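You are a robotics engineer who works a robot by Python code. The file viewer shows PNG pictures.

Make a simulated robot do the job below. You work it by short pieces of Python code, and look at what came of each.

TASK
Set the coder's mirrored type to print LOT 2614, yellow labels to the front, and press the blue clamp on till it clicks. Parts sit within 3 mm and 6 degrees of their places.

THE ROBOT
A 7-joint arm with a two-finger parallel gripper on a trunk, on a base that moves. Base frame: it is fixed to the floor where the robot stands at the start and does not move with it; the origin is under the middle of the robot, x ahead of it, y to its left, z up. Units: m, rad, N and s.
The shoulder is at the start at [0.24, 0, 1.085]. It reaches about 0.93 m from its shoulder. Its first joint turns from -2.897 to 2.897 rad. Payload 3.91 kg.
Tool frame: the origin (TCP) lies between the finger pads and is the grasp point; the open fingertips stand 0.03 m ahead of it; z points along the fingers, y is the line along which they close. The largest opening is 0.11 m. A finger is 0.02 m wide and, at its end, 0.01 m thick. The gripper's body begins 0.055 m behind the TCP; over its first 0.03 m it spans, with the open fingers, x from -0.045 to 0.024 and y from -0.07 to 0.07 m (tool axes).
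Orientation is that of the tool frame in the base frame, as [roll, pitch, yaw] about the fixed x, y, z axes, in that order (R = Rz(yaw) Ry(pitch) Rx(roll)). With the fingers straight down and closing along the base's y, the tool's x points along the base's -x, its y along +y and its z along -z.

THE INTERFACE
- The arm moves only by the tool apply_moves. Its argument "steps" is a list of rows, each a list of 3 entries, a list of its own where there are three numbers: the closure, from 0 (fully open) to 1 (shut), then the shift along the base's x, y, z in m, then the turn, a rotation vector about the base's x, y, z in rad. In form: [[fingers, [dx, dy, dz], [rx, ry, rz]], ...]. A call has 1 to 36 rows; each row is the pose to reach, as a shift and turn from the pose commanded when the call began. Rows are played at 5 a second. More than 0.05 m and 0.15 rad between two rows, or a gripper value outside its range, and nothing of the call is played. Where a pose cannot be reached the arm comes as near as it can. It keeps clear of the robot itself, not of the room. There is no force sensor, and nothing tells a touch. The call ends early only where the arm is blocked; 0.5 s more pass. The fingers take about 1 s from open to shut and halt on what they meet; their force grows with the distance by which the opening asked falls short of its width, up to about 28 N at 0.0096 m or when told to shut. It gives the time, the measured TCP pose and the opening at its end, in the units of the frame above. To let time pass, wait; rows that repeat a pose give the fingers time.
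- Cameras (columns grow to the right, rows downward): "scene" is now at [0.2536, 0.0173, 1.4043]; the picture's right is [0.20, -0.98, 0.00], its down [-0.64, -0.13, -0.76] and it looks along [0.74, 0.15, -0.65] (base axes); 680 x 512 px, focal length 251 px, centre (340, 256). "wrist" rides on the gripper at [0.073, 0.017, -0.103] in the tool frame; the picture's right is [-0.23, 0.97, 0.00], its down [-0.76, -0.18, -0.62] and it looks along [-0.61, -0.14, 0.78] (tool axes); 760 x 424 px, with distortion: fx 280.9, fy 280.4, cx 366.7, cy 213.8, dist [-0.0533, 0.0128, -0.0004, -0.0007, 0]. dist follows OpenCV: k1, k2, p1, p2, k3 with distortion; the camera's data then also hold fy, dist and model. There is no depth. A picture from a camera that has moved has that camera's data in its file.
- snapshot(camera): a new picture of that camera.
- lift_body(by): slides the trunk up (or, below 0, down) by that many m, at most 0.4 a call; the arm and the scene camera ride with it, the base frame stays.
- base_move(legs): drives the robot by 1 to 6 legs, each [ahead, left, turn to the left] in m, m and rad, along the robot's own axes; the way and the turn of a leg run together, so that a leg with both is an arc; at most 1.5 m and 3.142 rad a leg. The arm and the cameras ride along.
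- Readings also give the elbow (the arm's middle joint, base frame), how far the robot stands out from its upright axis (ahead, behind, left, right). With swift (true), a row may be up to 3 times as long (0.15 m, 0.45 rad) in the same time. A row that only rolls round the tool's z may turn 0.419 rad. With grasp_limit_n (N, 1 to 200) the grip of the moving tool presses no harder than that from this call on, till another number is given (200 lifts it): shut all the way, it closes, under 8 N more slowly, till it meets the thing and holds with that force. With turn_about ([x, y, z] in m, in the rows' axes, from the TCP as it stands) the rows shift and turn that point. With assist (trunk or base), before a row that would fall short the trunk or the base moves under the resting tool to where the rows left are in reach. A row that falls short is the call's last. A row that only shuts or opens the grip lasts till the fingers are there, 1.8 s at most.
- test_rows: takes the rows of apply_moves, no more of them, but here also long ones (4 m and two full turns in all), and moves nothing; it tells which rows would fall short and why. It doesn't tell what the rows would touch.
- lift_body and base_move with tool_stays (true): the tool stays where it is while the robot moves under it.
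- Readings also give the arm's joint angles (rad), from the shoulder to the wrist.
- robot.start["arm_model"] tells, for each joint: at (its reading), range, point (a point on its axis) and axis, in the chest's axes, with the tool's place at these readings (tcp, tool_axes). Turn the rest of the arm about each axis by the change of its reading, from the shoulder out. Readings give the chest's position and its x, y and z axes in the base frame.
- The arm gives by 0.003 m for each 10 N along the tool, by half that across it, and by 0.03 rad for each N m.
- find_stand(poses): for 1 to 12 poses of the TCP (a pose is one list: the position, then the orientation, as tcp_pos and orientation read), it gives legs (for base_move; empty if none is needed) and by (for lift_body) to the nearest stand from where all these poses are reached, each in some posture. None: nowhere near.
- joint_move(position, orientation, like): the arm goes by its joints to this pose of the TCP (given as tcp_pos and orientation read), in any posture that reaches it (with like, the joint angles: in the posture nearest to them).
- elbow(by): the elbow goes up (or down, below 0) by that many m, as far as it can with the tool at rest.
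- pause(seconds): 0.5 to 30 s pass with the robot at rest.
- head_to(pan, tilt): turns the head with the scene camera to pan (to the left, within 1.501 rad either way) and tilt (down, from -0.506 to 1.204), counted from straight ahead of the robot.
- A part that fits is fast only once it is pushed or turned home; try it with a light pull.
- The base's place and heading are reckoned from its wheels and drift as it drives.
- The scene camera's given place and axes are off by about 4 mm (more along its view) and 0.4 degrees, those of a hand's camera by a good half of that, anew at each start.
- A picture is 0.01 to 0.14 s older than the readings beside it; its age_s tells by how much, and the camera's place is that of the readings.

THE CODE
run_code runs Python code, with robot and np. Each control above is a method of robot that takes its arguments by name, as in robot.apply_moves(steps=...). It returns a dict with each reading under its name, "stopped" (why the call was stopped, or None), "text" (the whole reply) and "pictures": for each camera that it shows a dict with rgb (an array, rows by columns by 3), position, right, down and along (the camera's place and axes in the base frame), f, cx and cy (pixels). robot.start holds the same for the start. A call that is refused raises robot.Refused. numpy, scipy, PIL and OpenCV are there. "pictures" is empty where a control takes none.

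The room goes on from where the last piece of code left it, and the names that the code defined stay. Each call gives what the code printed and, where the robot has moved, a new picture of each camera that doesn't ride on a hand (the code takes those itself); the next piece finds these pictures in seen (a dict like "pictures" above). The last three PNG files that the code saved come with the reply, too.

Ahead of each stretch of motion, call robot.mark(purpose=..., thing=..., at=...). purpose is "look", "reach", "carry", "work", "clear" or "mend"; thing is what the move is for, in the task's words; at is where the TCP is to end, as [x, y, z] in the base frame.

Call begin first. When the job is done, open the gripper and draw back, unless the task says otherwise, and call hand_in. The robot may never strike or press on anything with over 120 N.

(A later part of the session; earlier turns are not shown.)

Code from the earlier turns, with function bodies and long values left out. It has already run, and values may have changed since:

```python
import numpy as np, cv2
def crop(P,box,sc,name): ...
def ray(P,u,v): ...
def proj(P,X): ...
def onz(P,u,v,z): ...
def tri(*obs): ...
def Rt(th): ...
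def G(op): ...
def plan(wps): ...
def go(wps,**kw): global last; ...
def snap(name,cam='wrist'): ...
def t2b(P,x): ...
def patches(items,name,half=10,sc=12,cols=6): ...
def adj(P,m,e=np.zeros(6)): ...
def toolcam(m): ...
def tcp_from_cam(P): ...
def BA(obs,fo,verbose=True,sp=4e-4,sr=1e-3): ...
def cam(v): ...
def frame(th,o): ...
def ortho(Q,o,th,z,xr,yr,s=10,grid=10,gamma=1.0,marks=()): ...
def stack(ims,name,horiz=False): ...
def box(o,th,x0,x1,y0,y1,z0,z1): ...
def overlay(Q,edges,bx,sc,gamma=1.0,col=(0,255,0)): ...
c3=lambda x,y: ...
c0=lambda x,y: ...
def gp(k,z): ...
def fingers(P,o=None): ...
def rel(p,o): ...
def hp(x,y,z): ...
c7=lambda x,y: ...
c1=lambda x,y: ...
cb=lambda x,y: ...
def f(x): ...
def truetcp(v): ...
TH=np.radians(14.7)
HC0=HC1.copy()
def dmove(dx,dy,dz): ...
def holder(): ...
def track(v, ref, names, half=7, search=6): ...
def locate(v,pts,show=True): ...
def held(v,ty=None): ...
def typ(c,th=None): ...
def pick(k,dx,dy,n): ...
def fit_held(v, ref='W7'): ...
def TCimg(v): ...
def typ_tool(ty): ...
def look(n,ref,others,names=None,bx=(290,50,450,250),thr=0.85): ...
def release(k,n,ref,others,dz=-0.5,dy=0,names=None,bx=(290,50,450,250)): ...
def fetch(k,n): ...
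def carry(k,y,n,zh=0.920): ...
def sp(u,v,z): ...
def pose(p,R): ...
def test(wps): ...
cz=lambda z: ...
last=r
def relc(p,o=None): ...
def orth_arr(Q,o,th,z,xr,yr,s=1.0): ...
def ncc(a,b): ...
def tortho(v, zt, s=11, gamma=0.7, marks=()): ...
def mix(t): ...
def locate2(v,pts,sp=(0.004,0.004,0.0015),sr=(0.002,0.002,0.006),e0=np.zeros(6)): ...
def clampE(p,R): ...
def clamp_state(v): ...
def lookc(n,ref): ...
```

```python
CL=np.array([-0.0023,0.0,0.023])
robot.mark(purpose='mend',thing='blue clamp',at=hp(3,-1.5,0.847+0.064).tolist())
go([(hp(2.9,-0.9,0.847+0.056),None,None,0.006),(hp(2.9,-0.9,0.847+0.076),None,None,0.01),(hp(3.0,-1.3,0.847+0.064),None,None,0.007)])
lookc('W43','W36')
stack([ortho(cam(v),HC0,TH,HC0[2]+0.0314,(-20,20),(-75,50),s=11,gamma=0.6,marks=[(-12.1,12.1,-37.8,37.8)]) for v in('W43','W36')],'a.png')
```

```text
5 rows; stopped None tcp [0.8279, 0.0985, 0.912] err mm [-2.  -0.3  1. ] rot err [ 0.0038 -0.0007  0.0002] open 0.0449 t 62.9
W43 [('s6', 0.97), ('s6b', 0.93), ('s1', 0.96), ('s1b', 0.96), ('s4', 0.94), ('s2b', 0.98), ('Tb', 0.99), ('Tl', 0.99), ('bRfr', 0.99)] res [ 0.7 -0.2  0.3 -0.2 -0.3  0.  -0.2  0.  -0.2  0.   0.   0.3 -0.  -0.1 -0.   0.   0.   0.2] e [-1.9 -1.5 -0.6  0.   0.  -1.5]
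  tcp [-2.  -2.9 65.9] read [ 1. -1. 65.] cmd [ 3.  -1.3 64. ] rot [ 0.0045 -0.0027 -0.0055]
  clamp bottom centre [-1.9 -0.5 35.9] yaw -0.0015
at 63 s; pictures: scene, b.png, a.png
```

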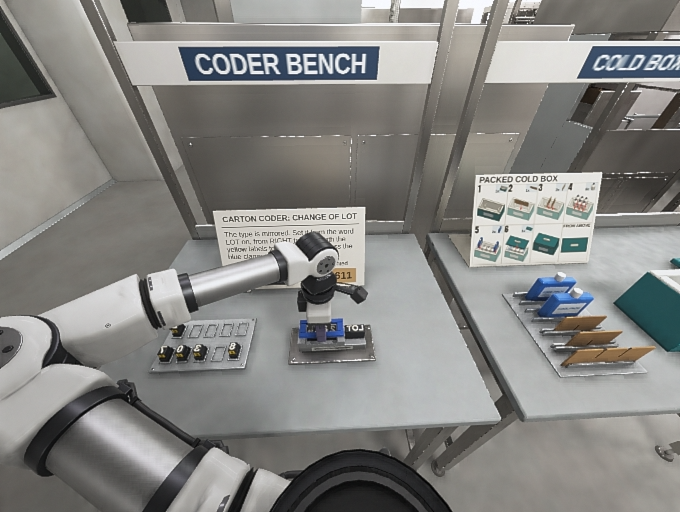

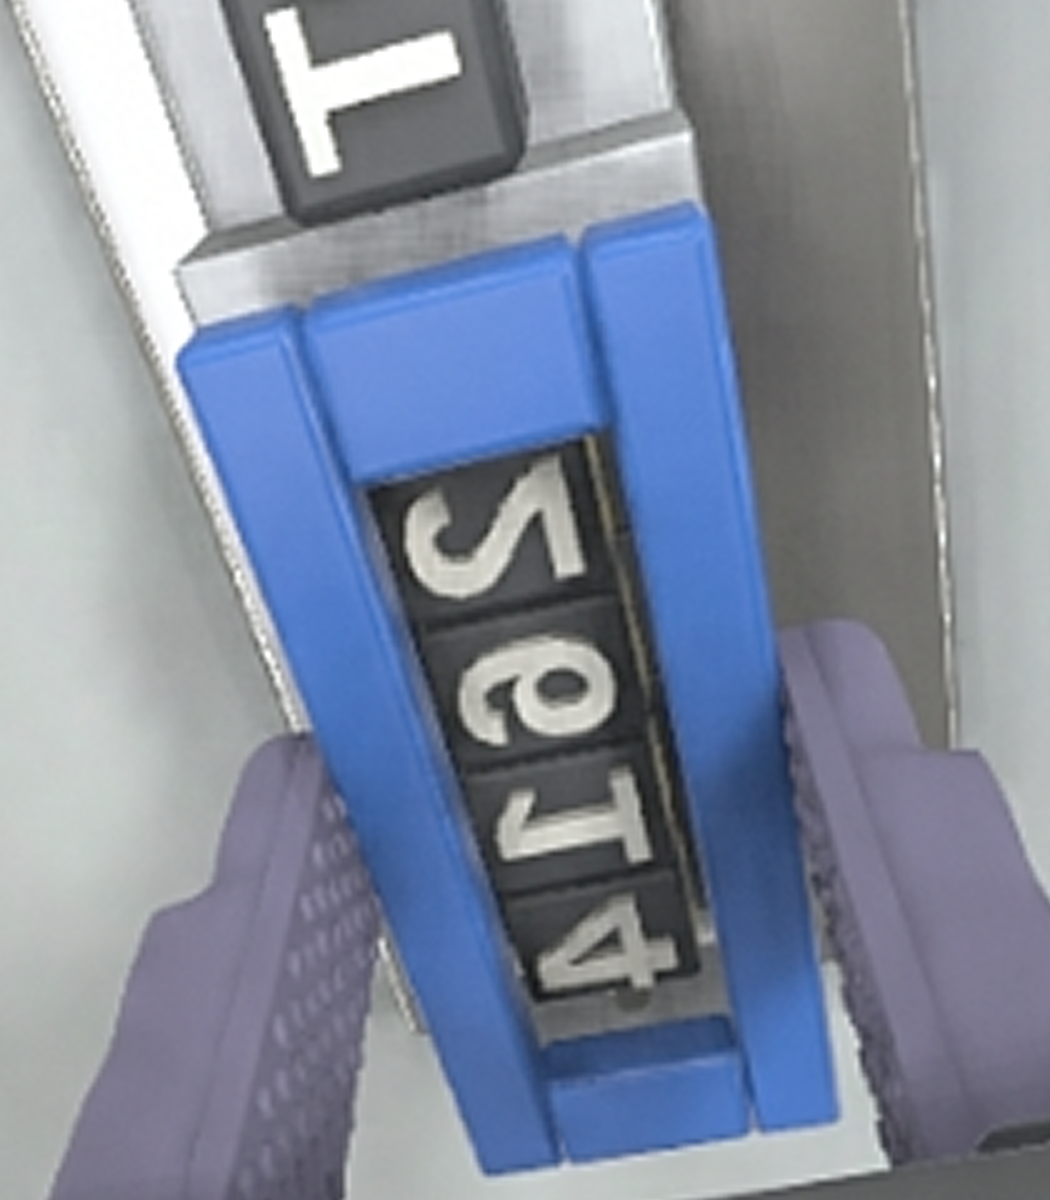

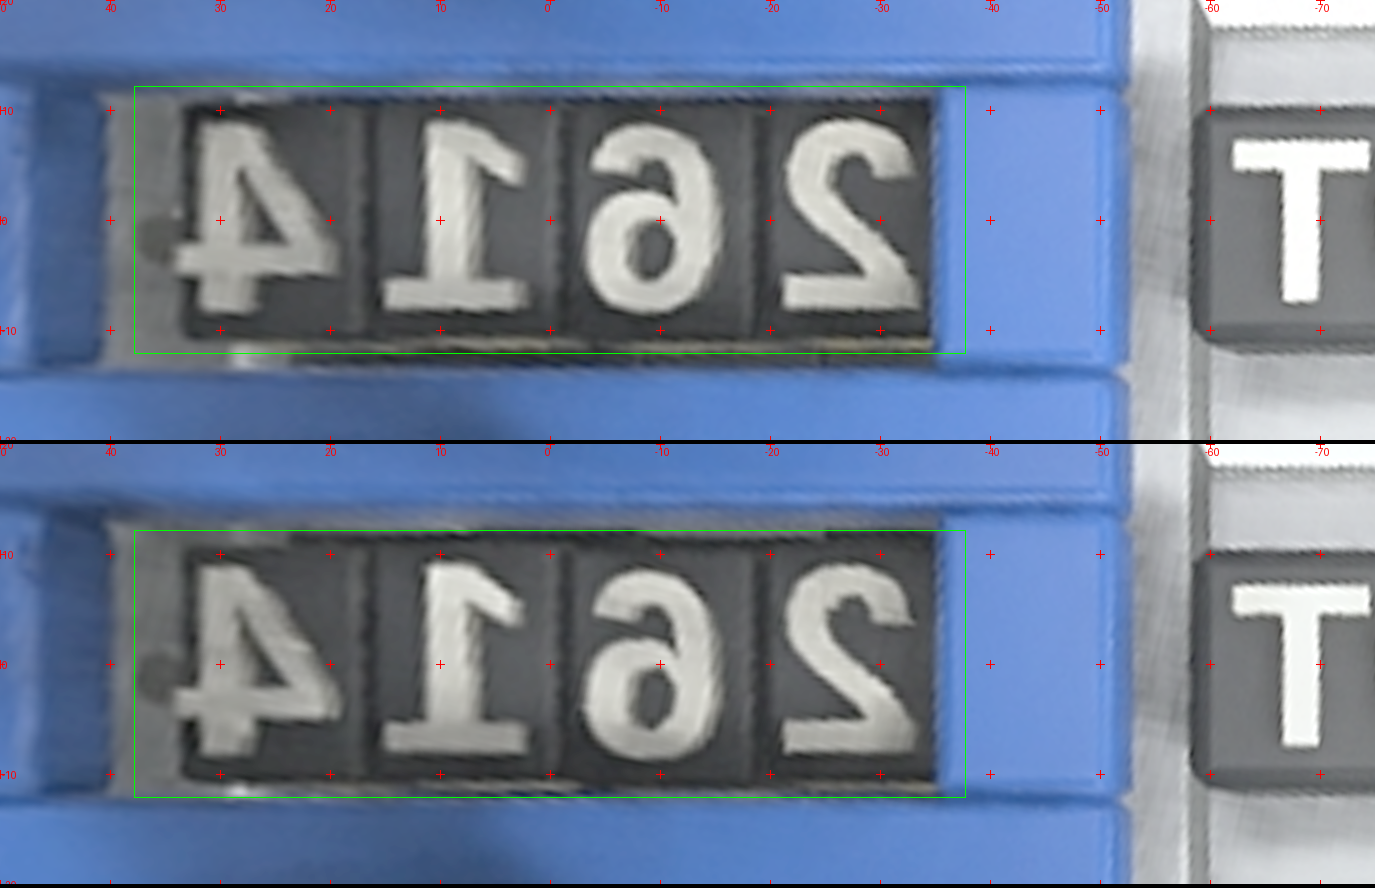

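```python
robot.mark(purpose='work',thing='blue clamp',at=hp(3.5,-1.5,0.8945).tolist())
go([(dmove(1.2,0,-2),None,None,0.01)])
lookc('W44','W43')
p,R=truetcp('W44');d=rel(p+R.apply(CL+[0,0,0.007]),HC0)
if abs(d[0])<0.9 and abs(d[1]+0.5)<1.2:
    go([(dmove(-0.6*d[0],0,-4),None,None,0.01),(dmove(-0.6*d[0],0,-12),None,None,0.005)])
    lookc('W45','W37')
```

```text
1 rows; stopped None tcp [0.8295, 0.0985, 0.9098] err mm [-1.6 -0.6  0.8] rot err [ 0.004  -0.0017 -0.0038] open 0.0449 t 63.4
W44 [('s6', 0.97), ('s6b', 0.96), ('s1', 0.96), ('s1b', 0.96), ('s4', 0.96), ('s2b', 0.98), ('Tb', 0.99), ('Tl', 0.99), ('bRfr', 0.99)] res [-0.2 -0.   0.   0.1  0.1  0.1  0.1  0.1 -0.  -0.1 -0.1 -0.4 -0.  -0.   0.1  0.   0.1  0.1] e [-2.7 -2.7  0.1  0.   0.1 -1.4]
  tcp [-0.6 -3.4 63.8] read [ 2.5 -1.5 62.8] cmd [ 4.2 -1.3 62. ] rot [ 0.0033 -0.0025 -0.006 ]
  clamp bottom centre [-0.4 -1.  33.8] yaw -0.002
3 rows; stopped None tcp [0.8307, 0.0966, 0.8975] err mm [-0.6 -2.5  0.5] rot err [ 0.0026 -0.     -0.0008] open 0.0449 t 64.4
W45 [('s6', 0.99), ('s6b', 0.99), ('s1', 0.98), ('s1b', 0.98), ('s4', 0.98), ('s2b', 0.98), ('Tb', 0.99), ('Tl', 0.99), ('bRfr', 0.99)] res [ 1.3 -0.3  1.  -0.1 -0.2  0.2 -0.3  0.1  0.4 -0.1 -0.3  0.1  0.   0.1 -0.3  0.  -0.1 -0. ] e [-2.2 -1.2  0.5 -0.1 -0.   0.5]
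  tcp [ 0.9 -3.7 51.2] read [ 3.2 -3.6 50.5] cmd [ 4.4 -1.3 50. ] rot [ 0.0032 -0.0039 -0.004 ]
  clamp bottom centre [ 1.1 -1.3 21.3] yaw 0.0
at 64 s; pictures: scene, a.png, b.png
```

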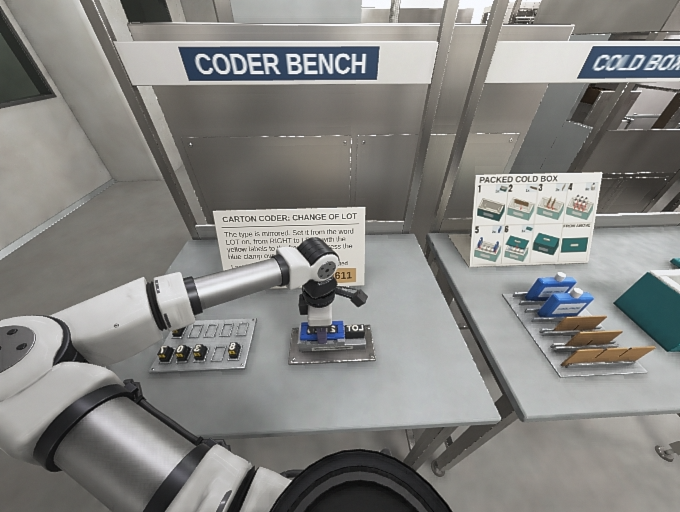

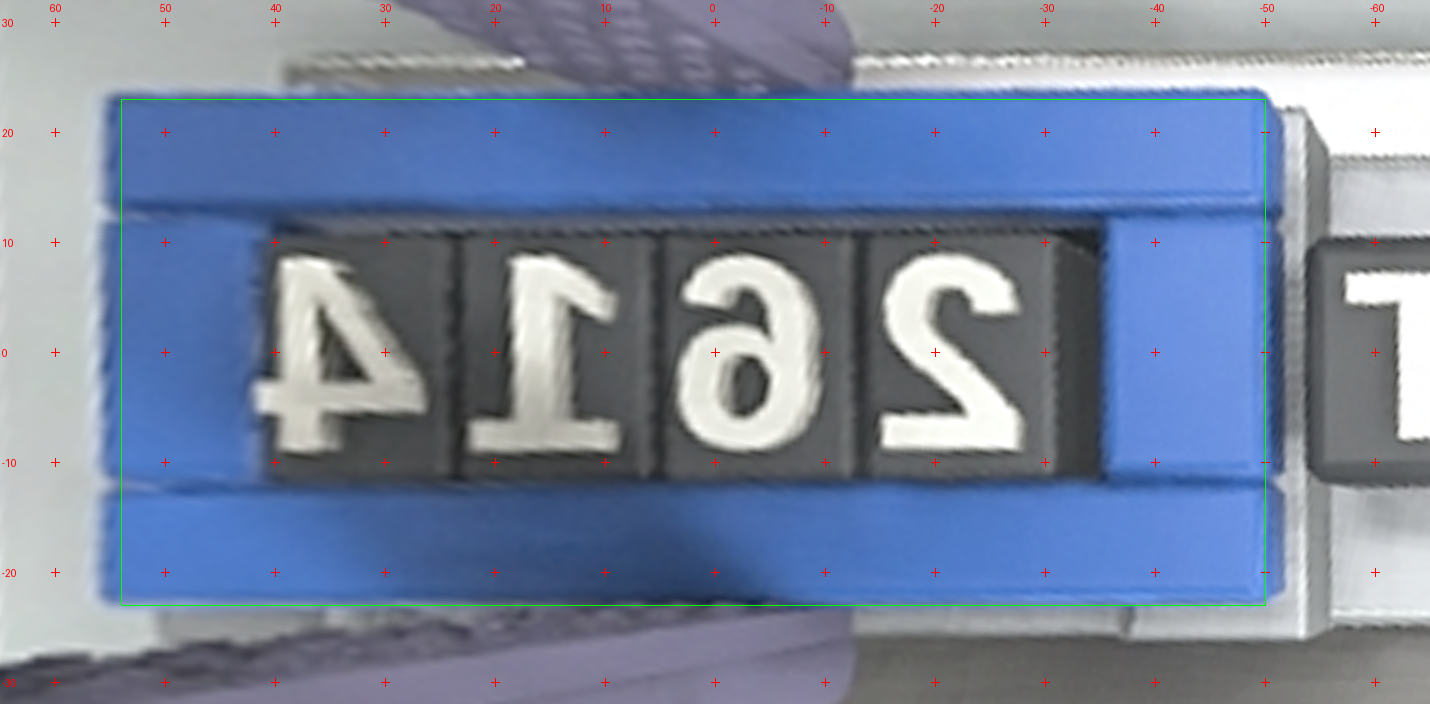

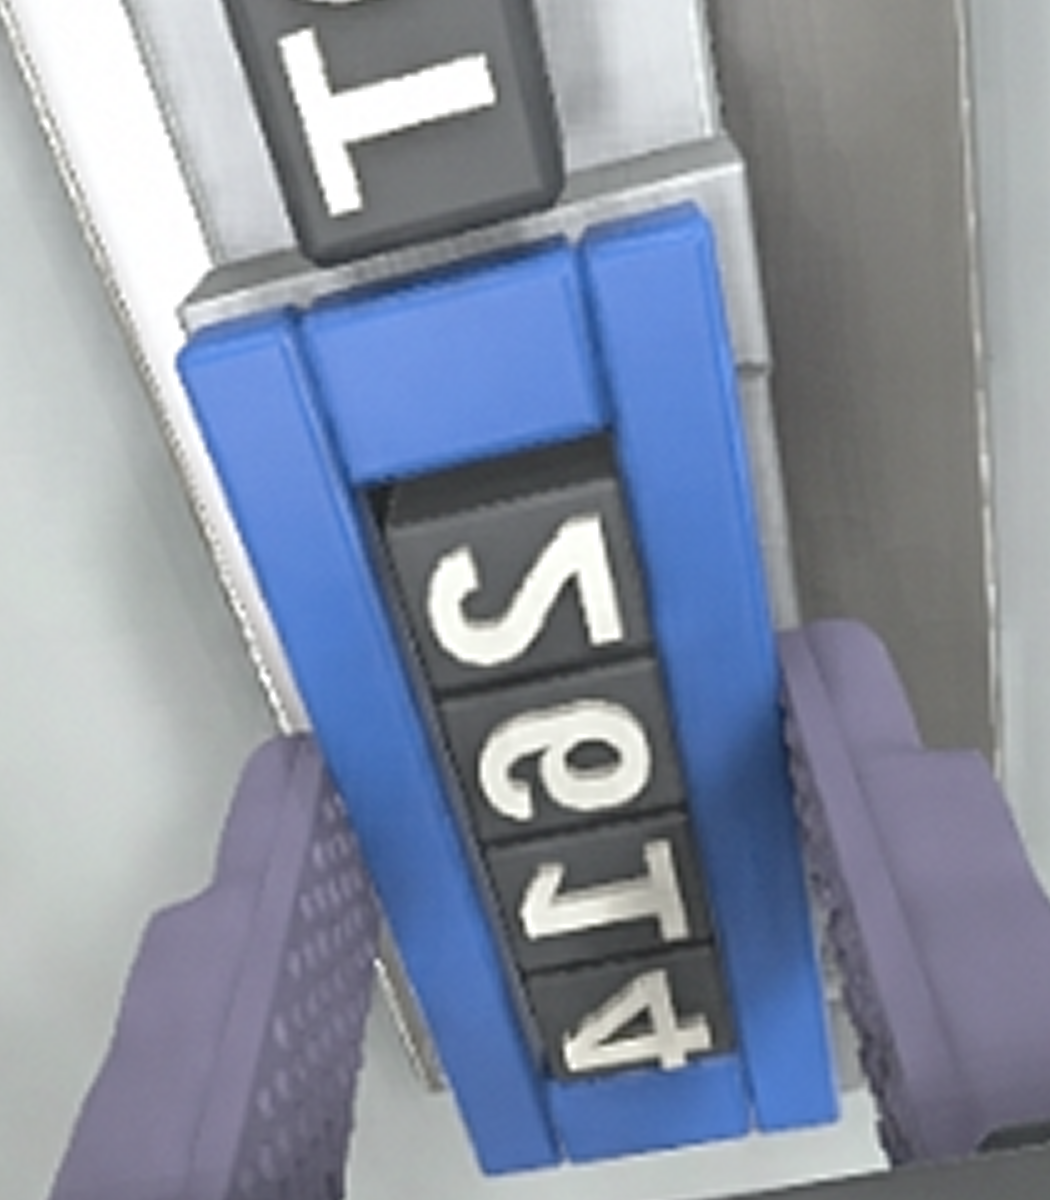

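```python
def at(x,y,z): return hp(x,y,0.847+z/1e3)
go([(at(3.6,-0.6,47.5),None,None,0.004),(at(3.4,-0.8,36.0),None,None,0.003),(None,None,None,0.003)])
lookc('W46','W45')
go([(at(3.4,-0.6,44),None,None,0.005),(at(3.4,-0.5,47.3),None,None,0.002)])
lookc('W47','W46')
go([(at(3.4,-0.5,49.0),None,None,0.001)])
lookc('W48','W47')
stack([overlay(cam(v),[],(280,20,440,260),3.2,0.7) for v in('W46','W47','W48')],'b.png',True)
```

```text
6 rows; stopped None tcp [0.8276, 0.0996, 0.8934] err mm [-2.6  0.2 10.4] rot err [ 0.0065 -0.0073 -0.0028] open 0.0449 t 65.6
W46 [('s6', 0.99), ('s6b', 0.99), ('s1', 0.96), ('s1b', 0.98), ('s4', 0.96), ('s2b', 0.99), ('Tb', 0.99), ('Tl', 0.99), ('bRfr', 0.99)] res [ 0.1 -0.   0.2  0.2  0.1 -0.   0.1 -0.1 -0.  -0.1  0.1 -0.  -0.2  0.  -0.   0.  -0.2 -0. ] e [-3.1 -1.6 -1.5 -0.  -0.1  0.8]
  tcp [-0.4 -0.7 47.3] read [ 1.   0.1 46.4] cmd [ 3.4 -0.8 36. ] rot [ 0.0049 -0.0089 -0.006 ]
  clamp bottom centre [-0.1  1.6 17.3] yaw -0.002
4 rows; stopped None tcp [0.8276, 0.0996, 0.8934] err mm [-2.5 -0.  -0.9] rot err [ 0.006  -0.0053 -0.0028] open 0.0449 t 66.6
W47 [('s6', 1.0), ('s6b', 1.0), ('s1', 1.0), ('s1b', 0.99), ('s4', 1.0), ('s2b', 1.0), ('Tb', 1.0), ('Tl', 1.0), ('bRfr', 0.99)] res [ 0.1 -0.  -0.1 -0.1  0.1 -0.   0.1 -0.1  0.  -0.   0.1  0.  -0.   0.1 -0.1  0.1 -0.  -0. ] e [-3.1 -1.6 -1.6 -0.1 -0.   0.1]
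  tcp [-0.3 -0.8 47.3] read [ 1.   0.1 46.4] cmd [ 3.4 -0.5 47.3] rot [ 0.0048 -0.0074 -0.0066]
  clamp bottom centre [-0.1  1.6 17.3] yaw -0.0026
2 rows; stopped None tcp [0.8277, 0.0996, 0.8934] err mm [-2.4 -0.  -2.6] rot err [ 0.006  -0.0053 -0.0028] open 0.0449 t 67.1
W48 [('s6', 0.99), ('s6b', 1.0), ('s1', 0.99), ('s1b', 1.0), ('s4', 0.99), ('s2b', 1.0), ('Tb', 1.0), ('Tl', 1.0), ('bRfr', 0.99)] res [-0.1 -0.1 -0.1  0.  -0.   0.1  0.   0.1  0.1 -0.1  0.  -0.  -0.  -0.   0.1  0.  -0.1 -0. ] e [-2.4 -1.9  0.3  0.  -0.  -0.9]
  tcp [-0.3 -0.8 47.2] read [ 1.1  0.1 46.4] cmd [ 3.4 -0.5 49. ] rot [ 0.0058 -0.0033 -0.0059]
  clamp bottom centre [-0.1  1.6 17.3] yaw -0.0019
at 67 s; pictures: scene, a.png, b.png
```

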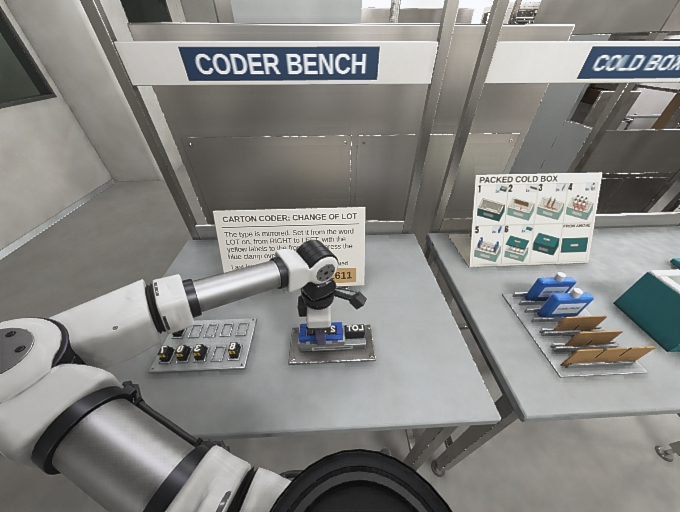

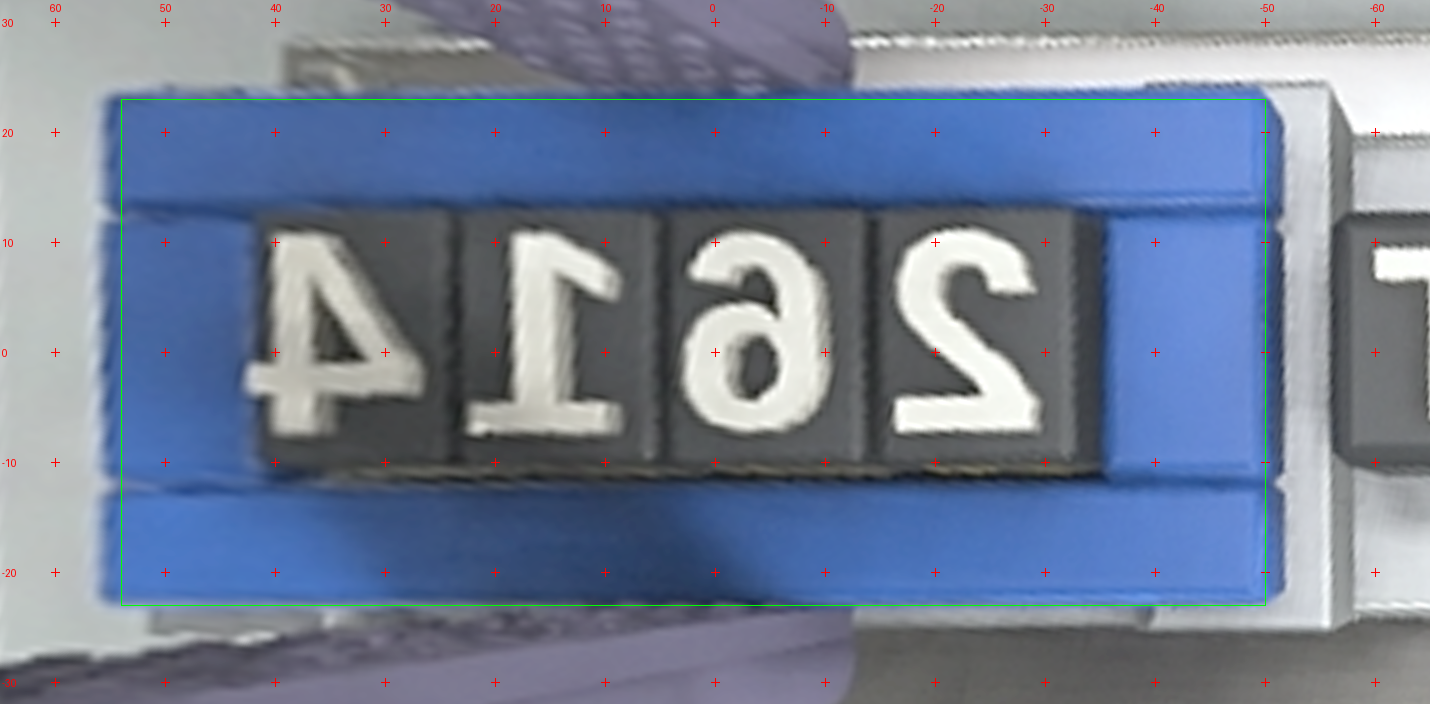

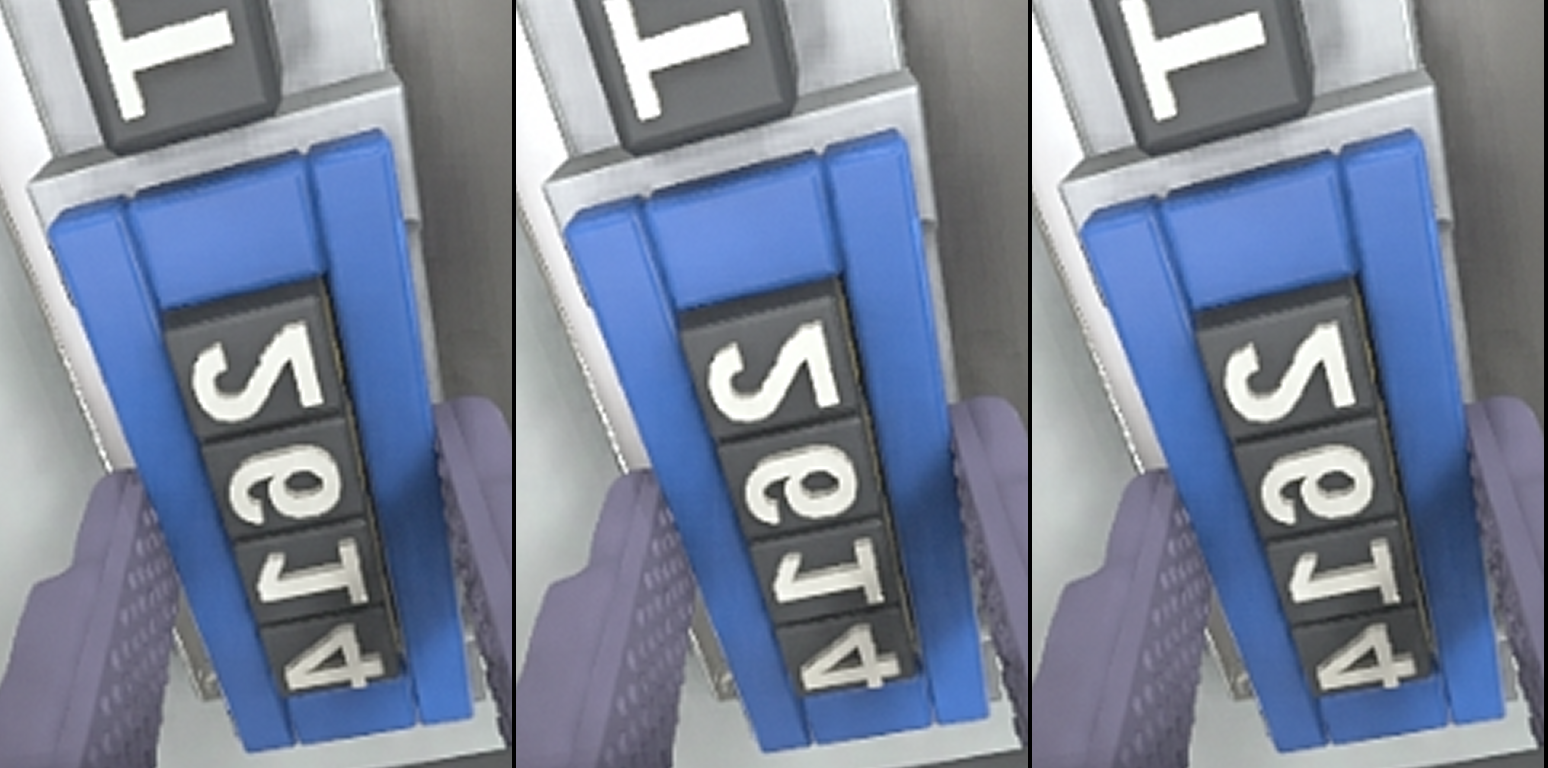

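```python
robot.mark(purpose='clear',thing='blue clamp',at=at(0,0,130).tolist())
go([(None,None,G(0.062),0.01)])
lookc('W49','W48')
stack([ortho(cam(v),HC0,TH,HC0[2]+0.0245,(-30,30),(-65,65),s=10,gamma=0.7,marks=[(-23,23,-52,52)]) for v in('W48','W49')],'a.png')
```

```text
1 rows; stopped None tcp [0.8309, 0.0984, 0.8968] err mm [ 0.8 -1.2  0.8] rot err [-0.004   0.0016 -0.0028] open 0.062 t 68.0
W49 [('s6', 0.99), ('s6b', 0.98), ('s1', 0.97), ('s1b', 0.98), ('s4', 0.97), ('s2b', 0.99), ('Tb', 0.99), ('Tl', 0.98), ('bRfr', 0.99)] res [ 0.1 -0.1 -0.  -0.2 -0.  -0.2 -0.1  0.3 -0.   0.1 -0.  -0.  -0.2  0.   0.2 -0.   0.1  0.1] e [-1.2 -2.5 -0.7  0.1  0.  -1.5]
  tcp [ 2.  -3.3 48.5] read [ 3.9 -1.9 49.8] cmd [ 3.4 -0.5 49. ] rot [-0.0047  0.0017 -0.0082]
  clamp bottom centre [ 1.9 -1.1 18.5] yaw -0.0042
at 68 s; pictures: scene, b.png, a.png
```

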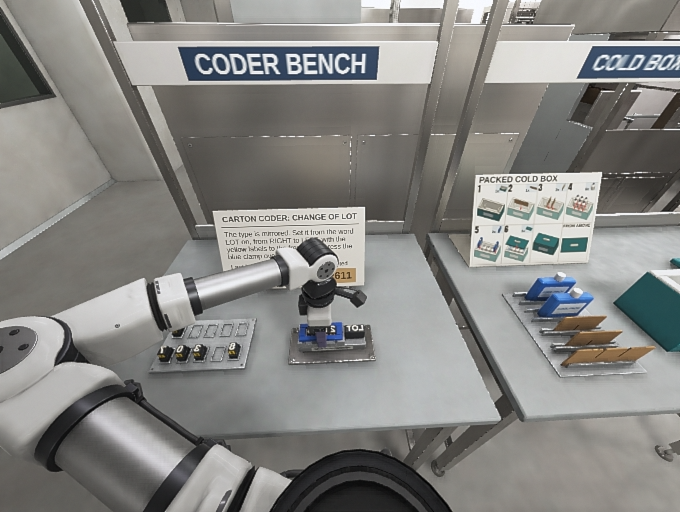

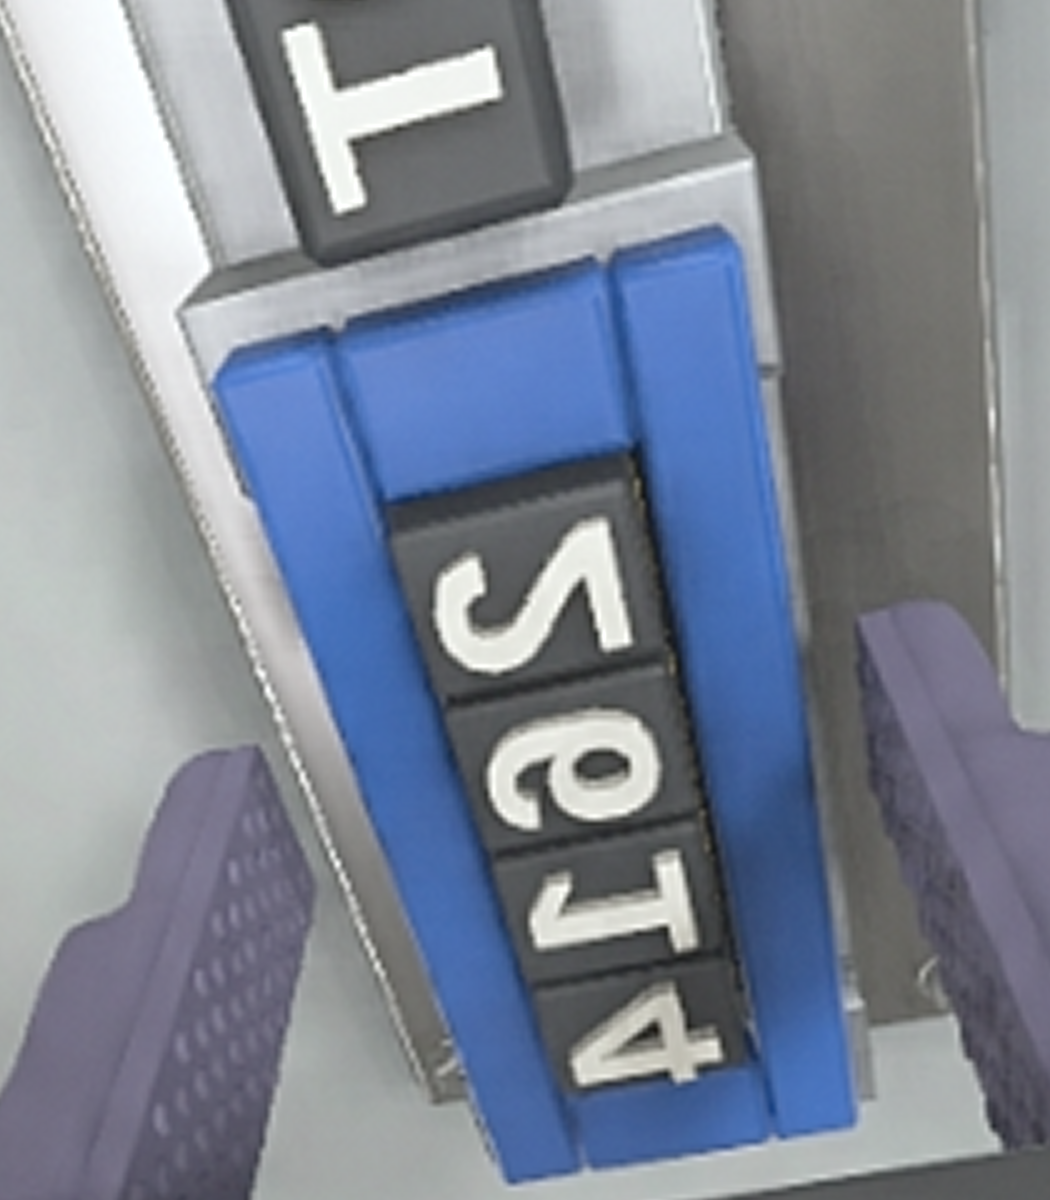

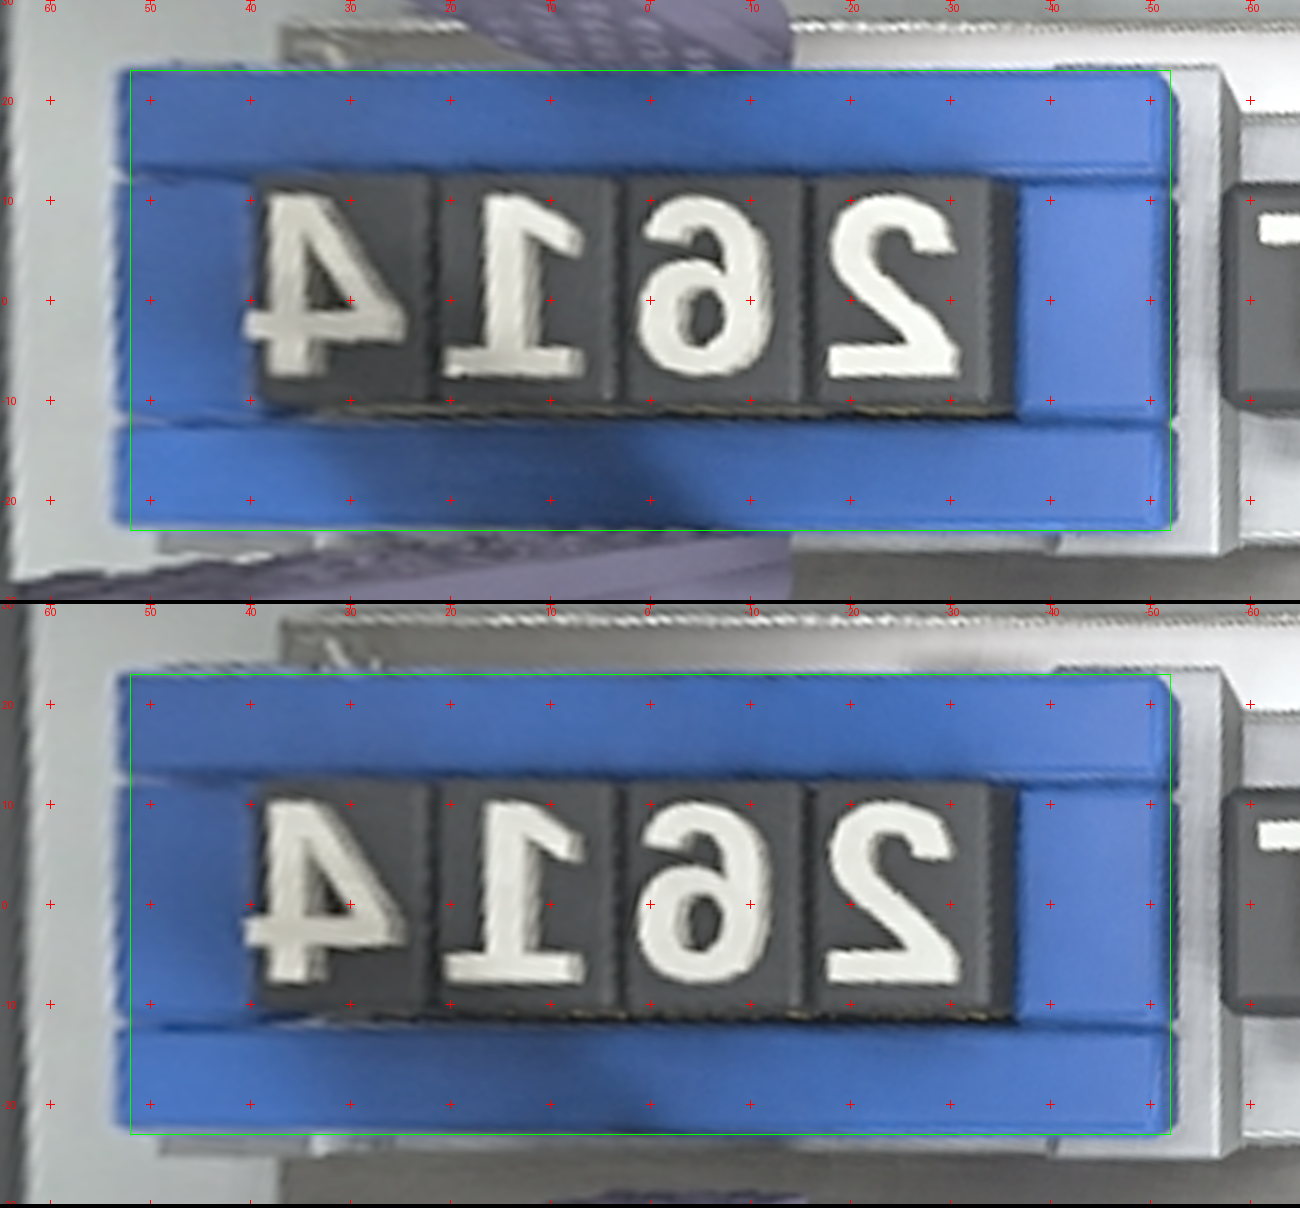

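```python
robot.mark(purpose='clear',thing='blue clamp',at=at(-20,-15,150).tolist())
go([(at(2,-1,75),None,G(0.07),0.026),(at(-20,-15,150),None,0.0,0.04)])
W50=snap('W50');S5=snap('S5','scene');print(last['opening'])
overlay(cam('W50'),[],(250,20,450,220),6,0.8).save('a.png');crop(S5,(135,290,395,390),5.5,'b.png')
```

```text
4 rows; stopped None tcp [0.8125, 0.0792, 0.9988] err mm [ 1.4 -0.5  1.8] rot err [-0.0037  0.0004 -0.0028] open 0.1097 t 69.3
0.1097
at 69 s; pictures: scene, a.png, b.png
```

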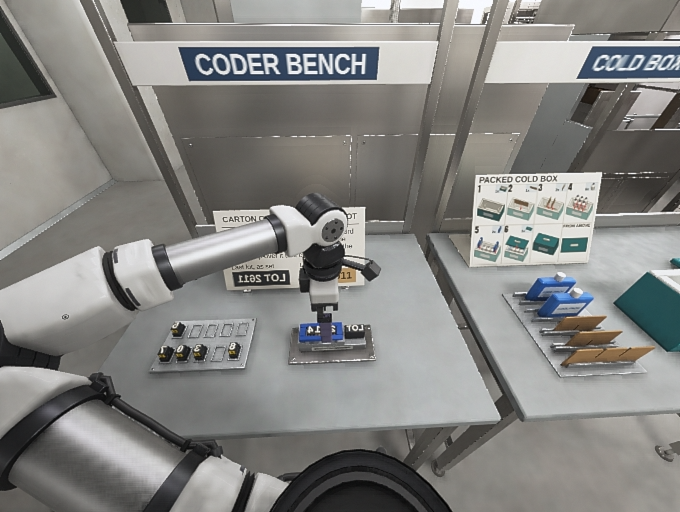

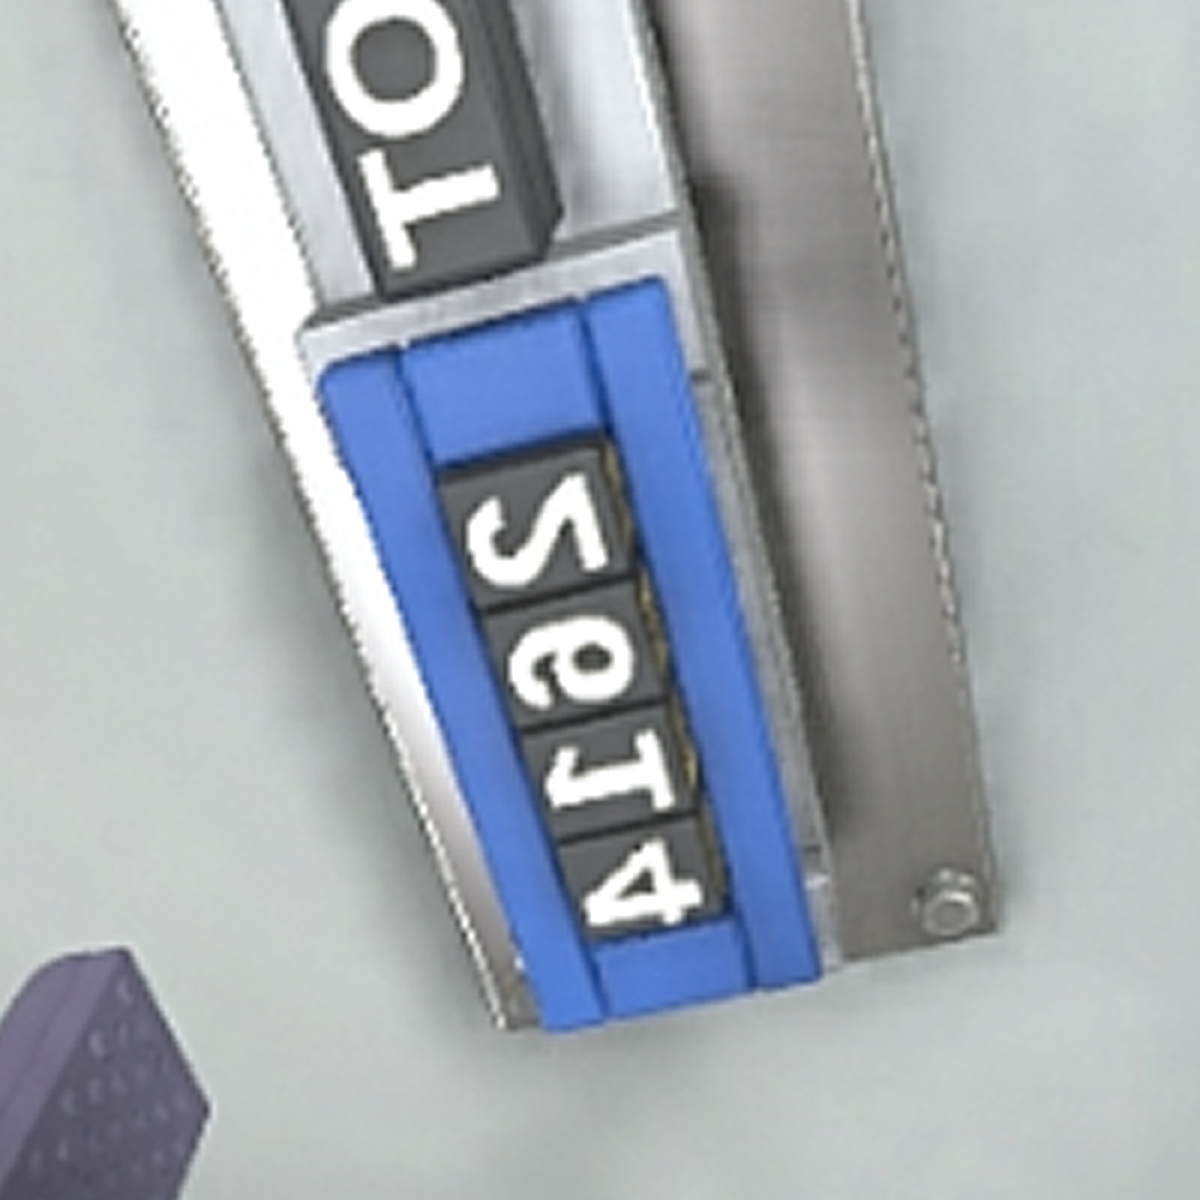

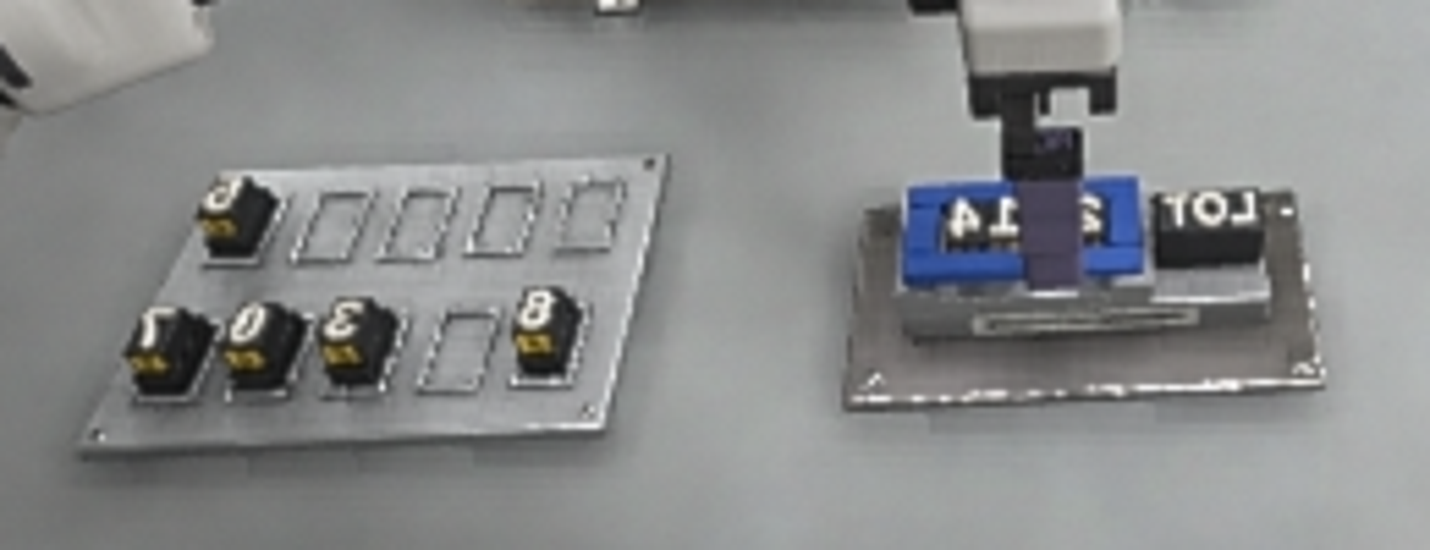

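Request:
hand_in()

```text
Handed in.
```

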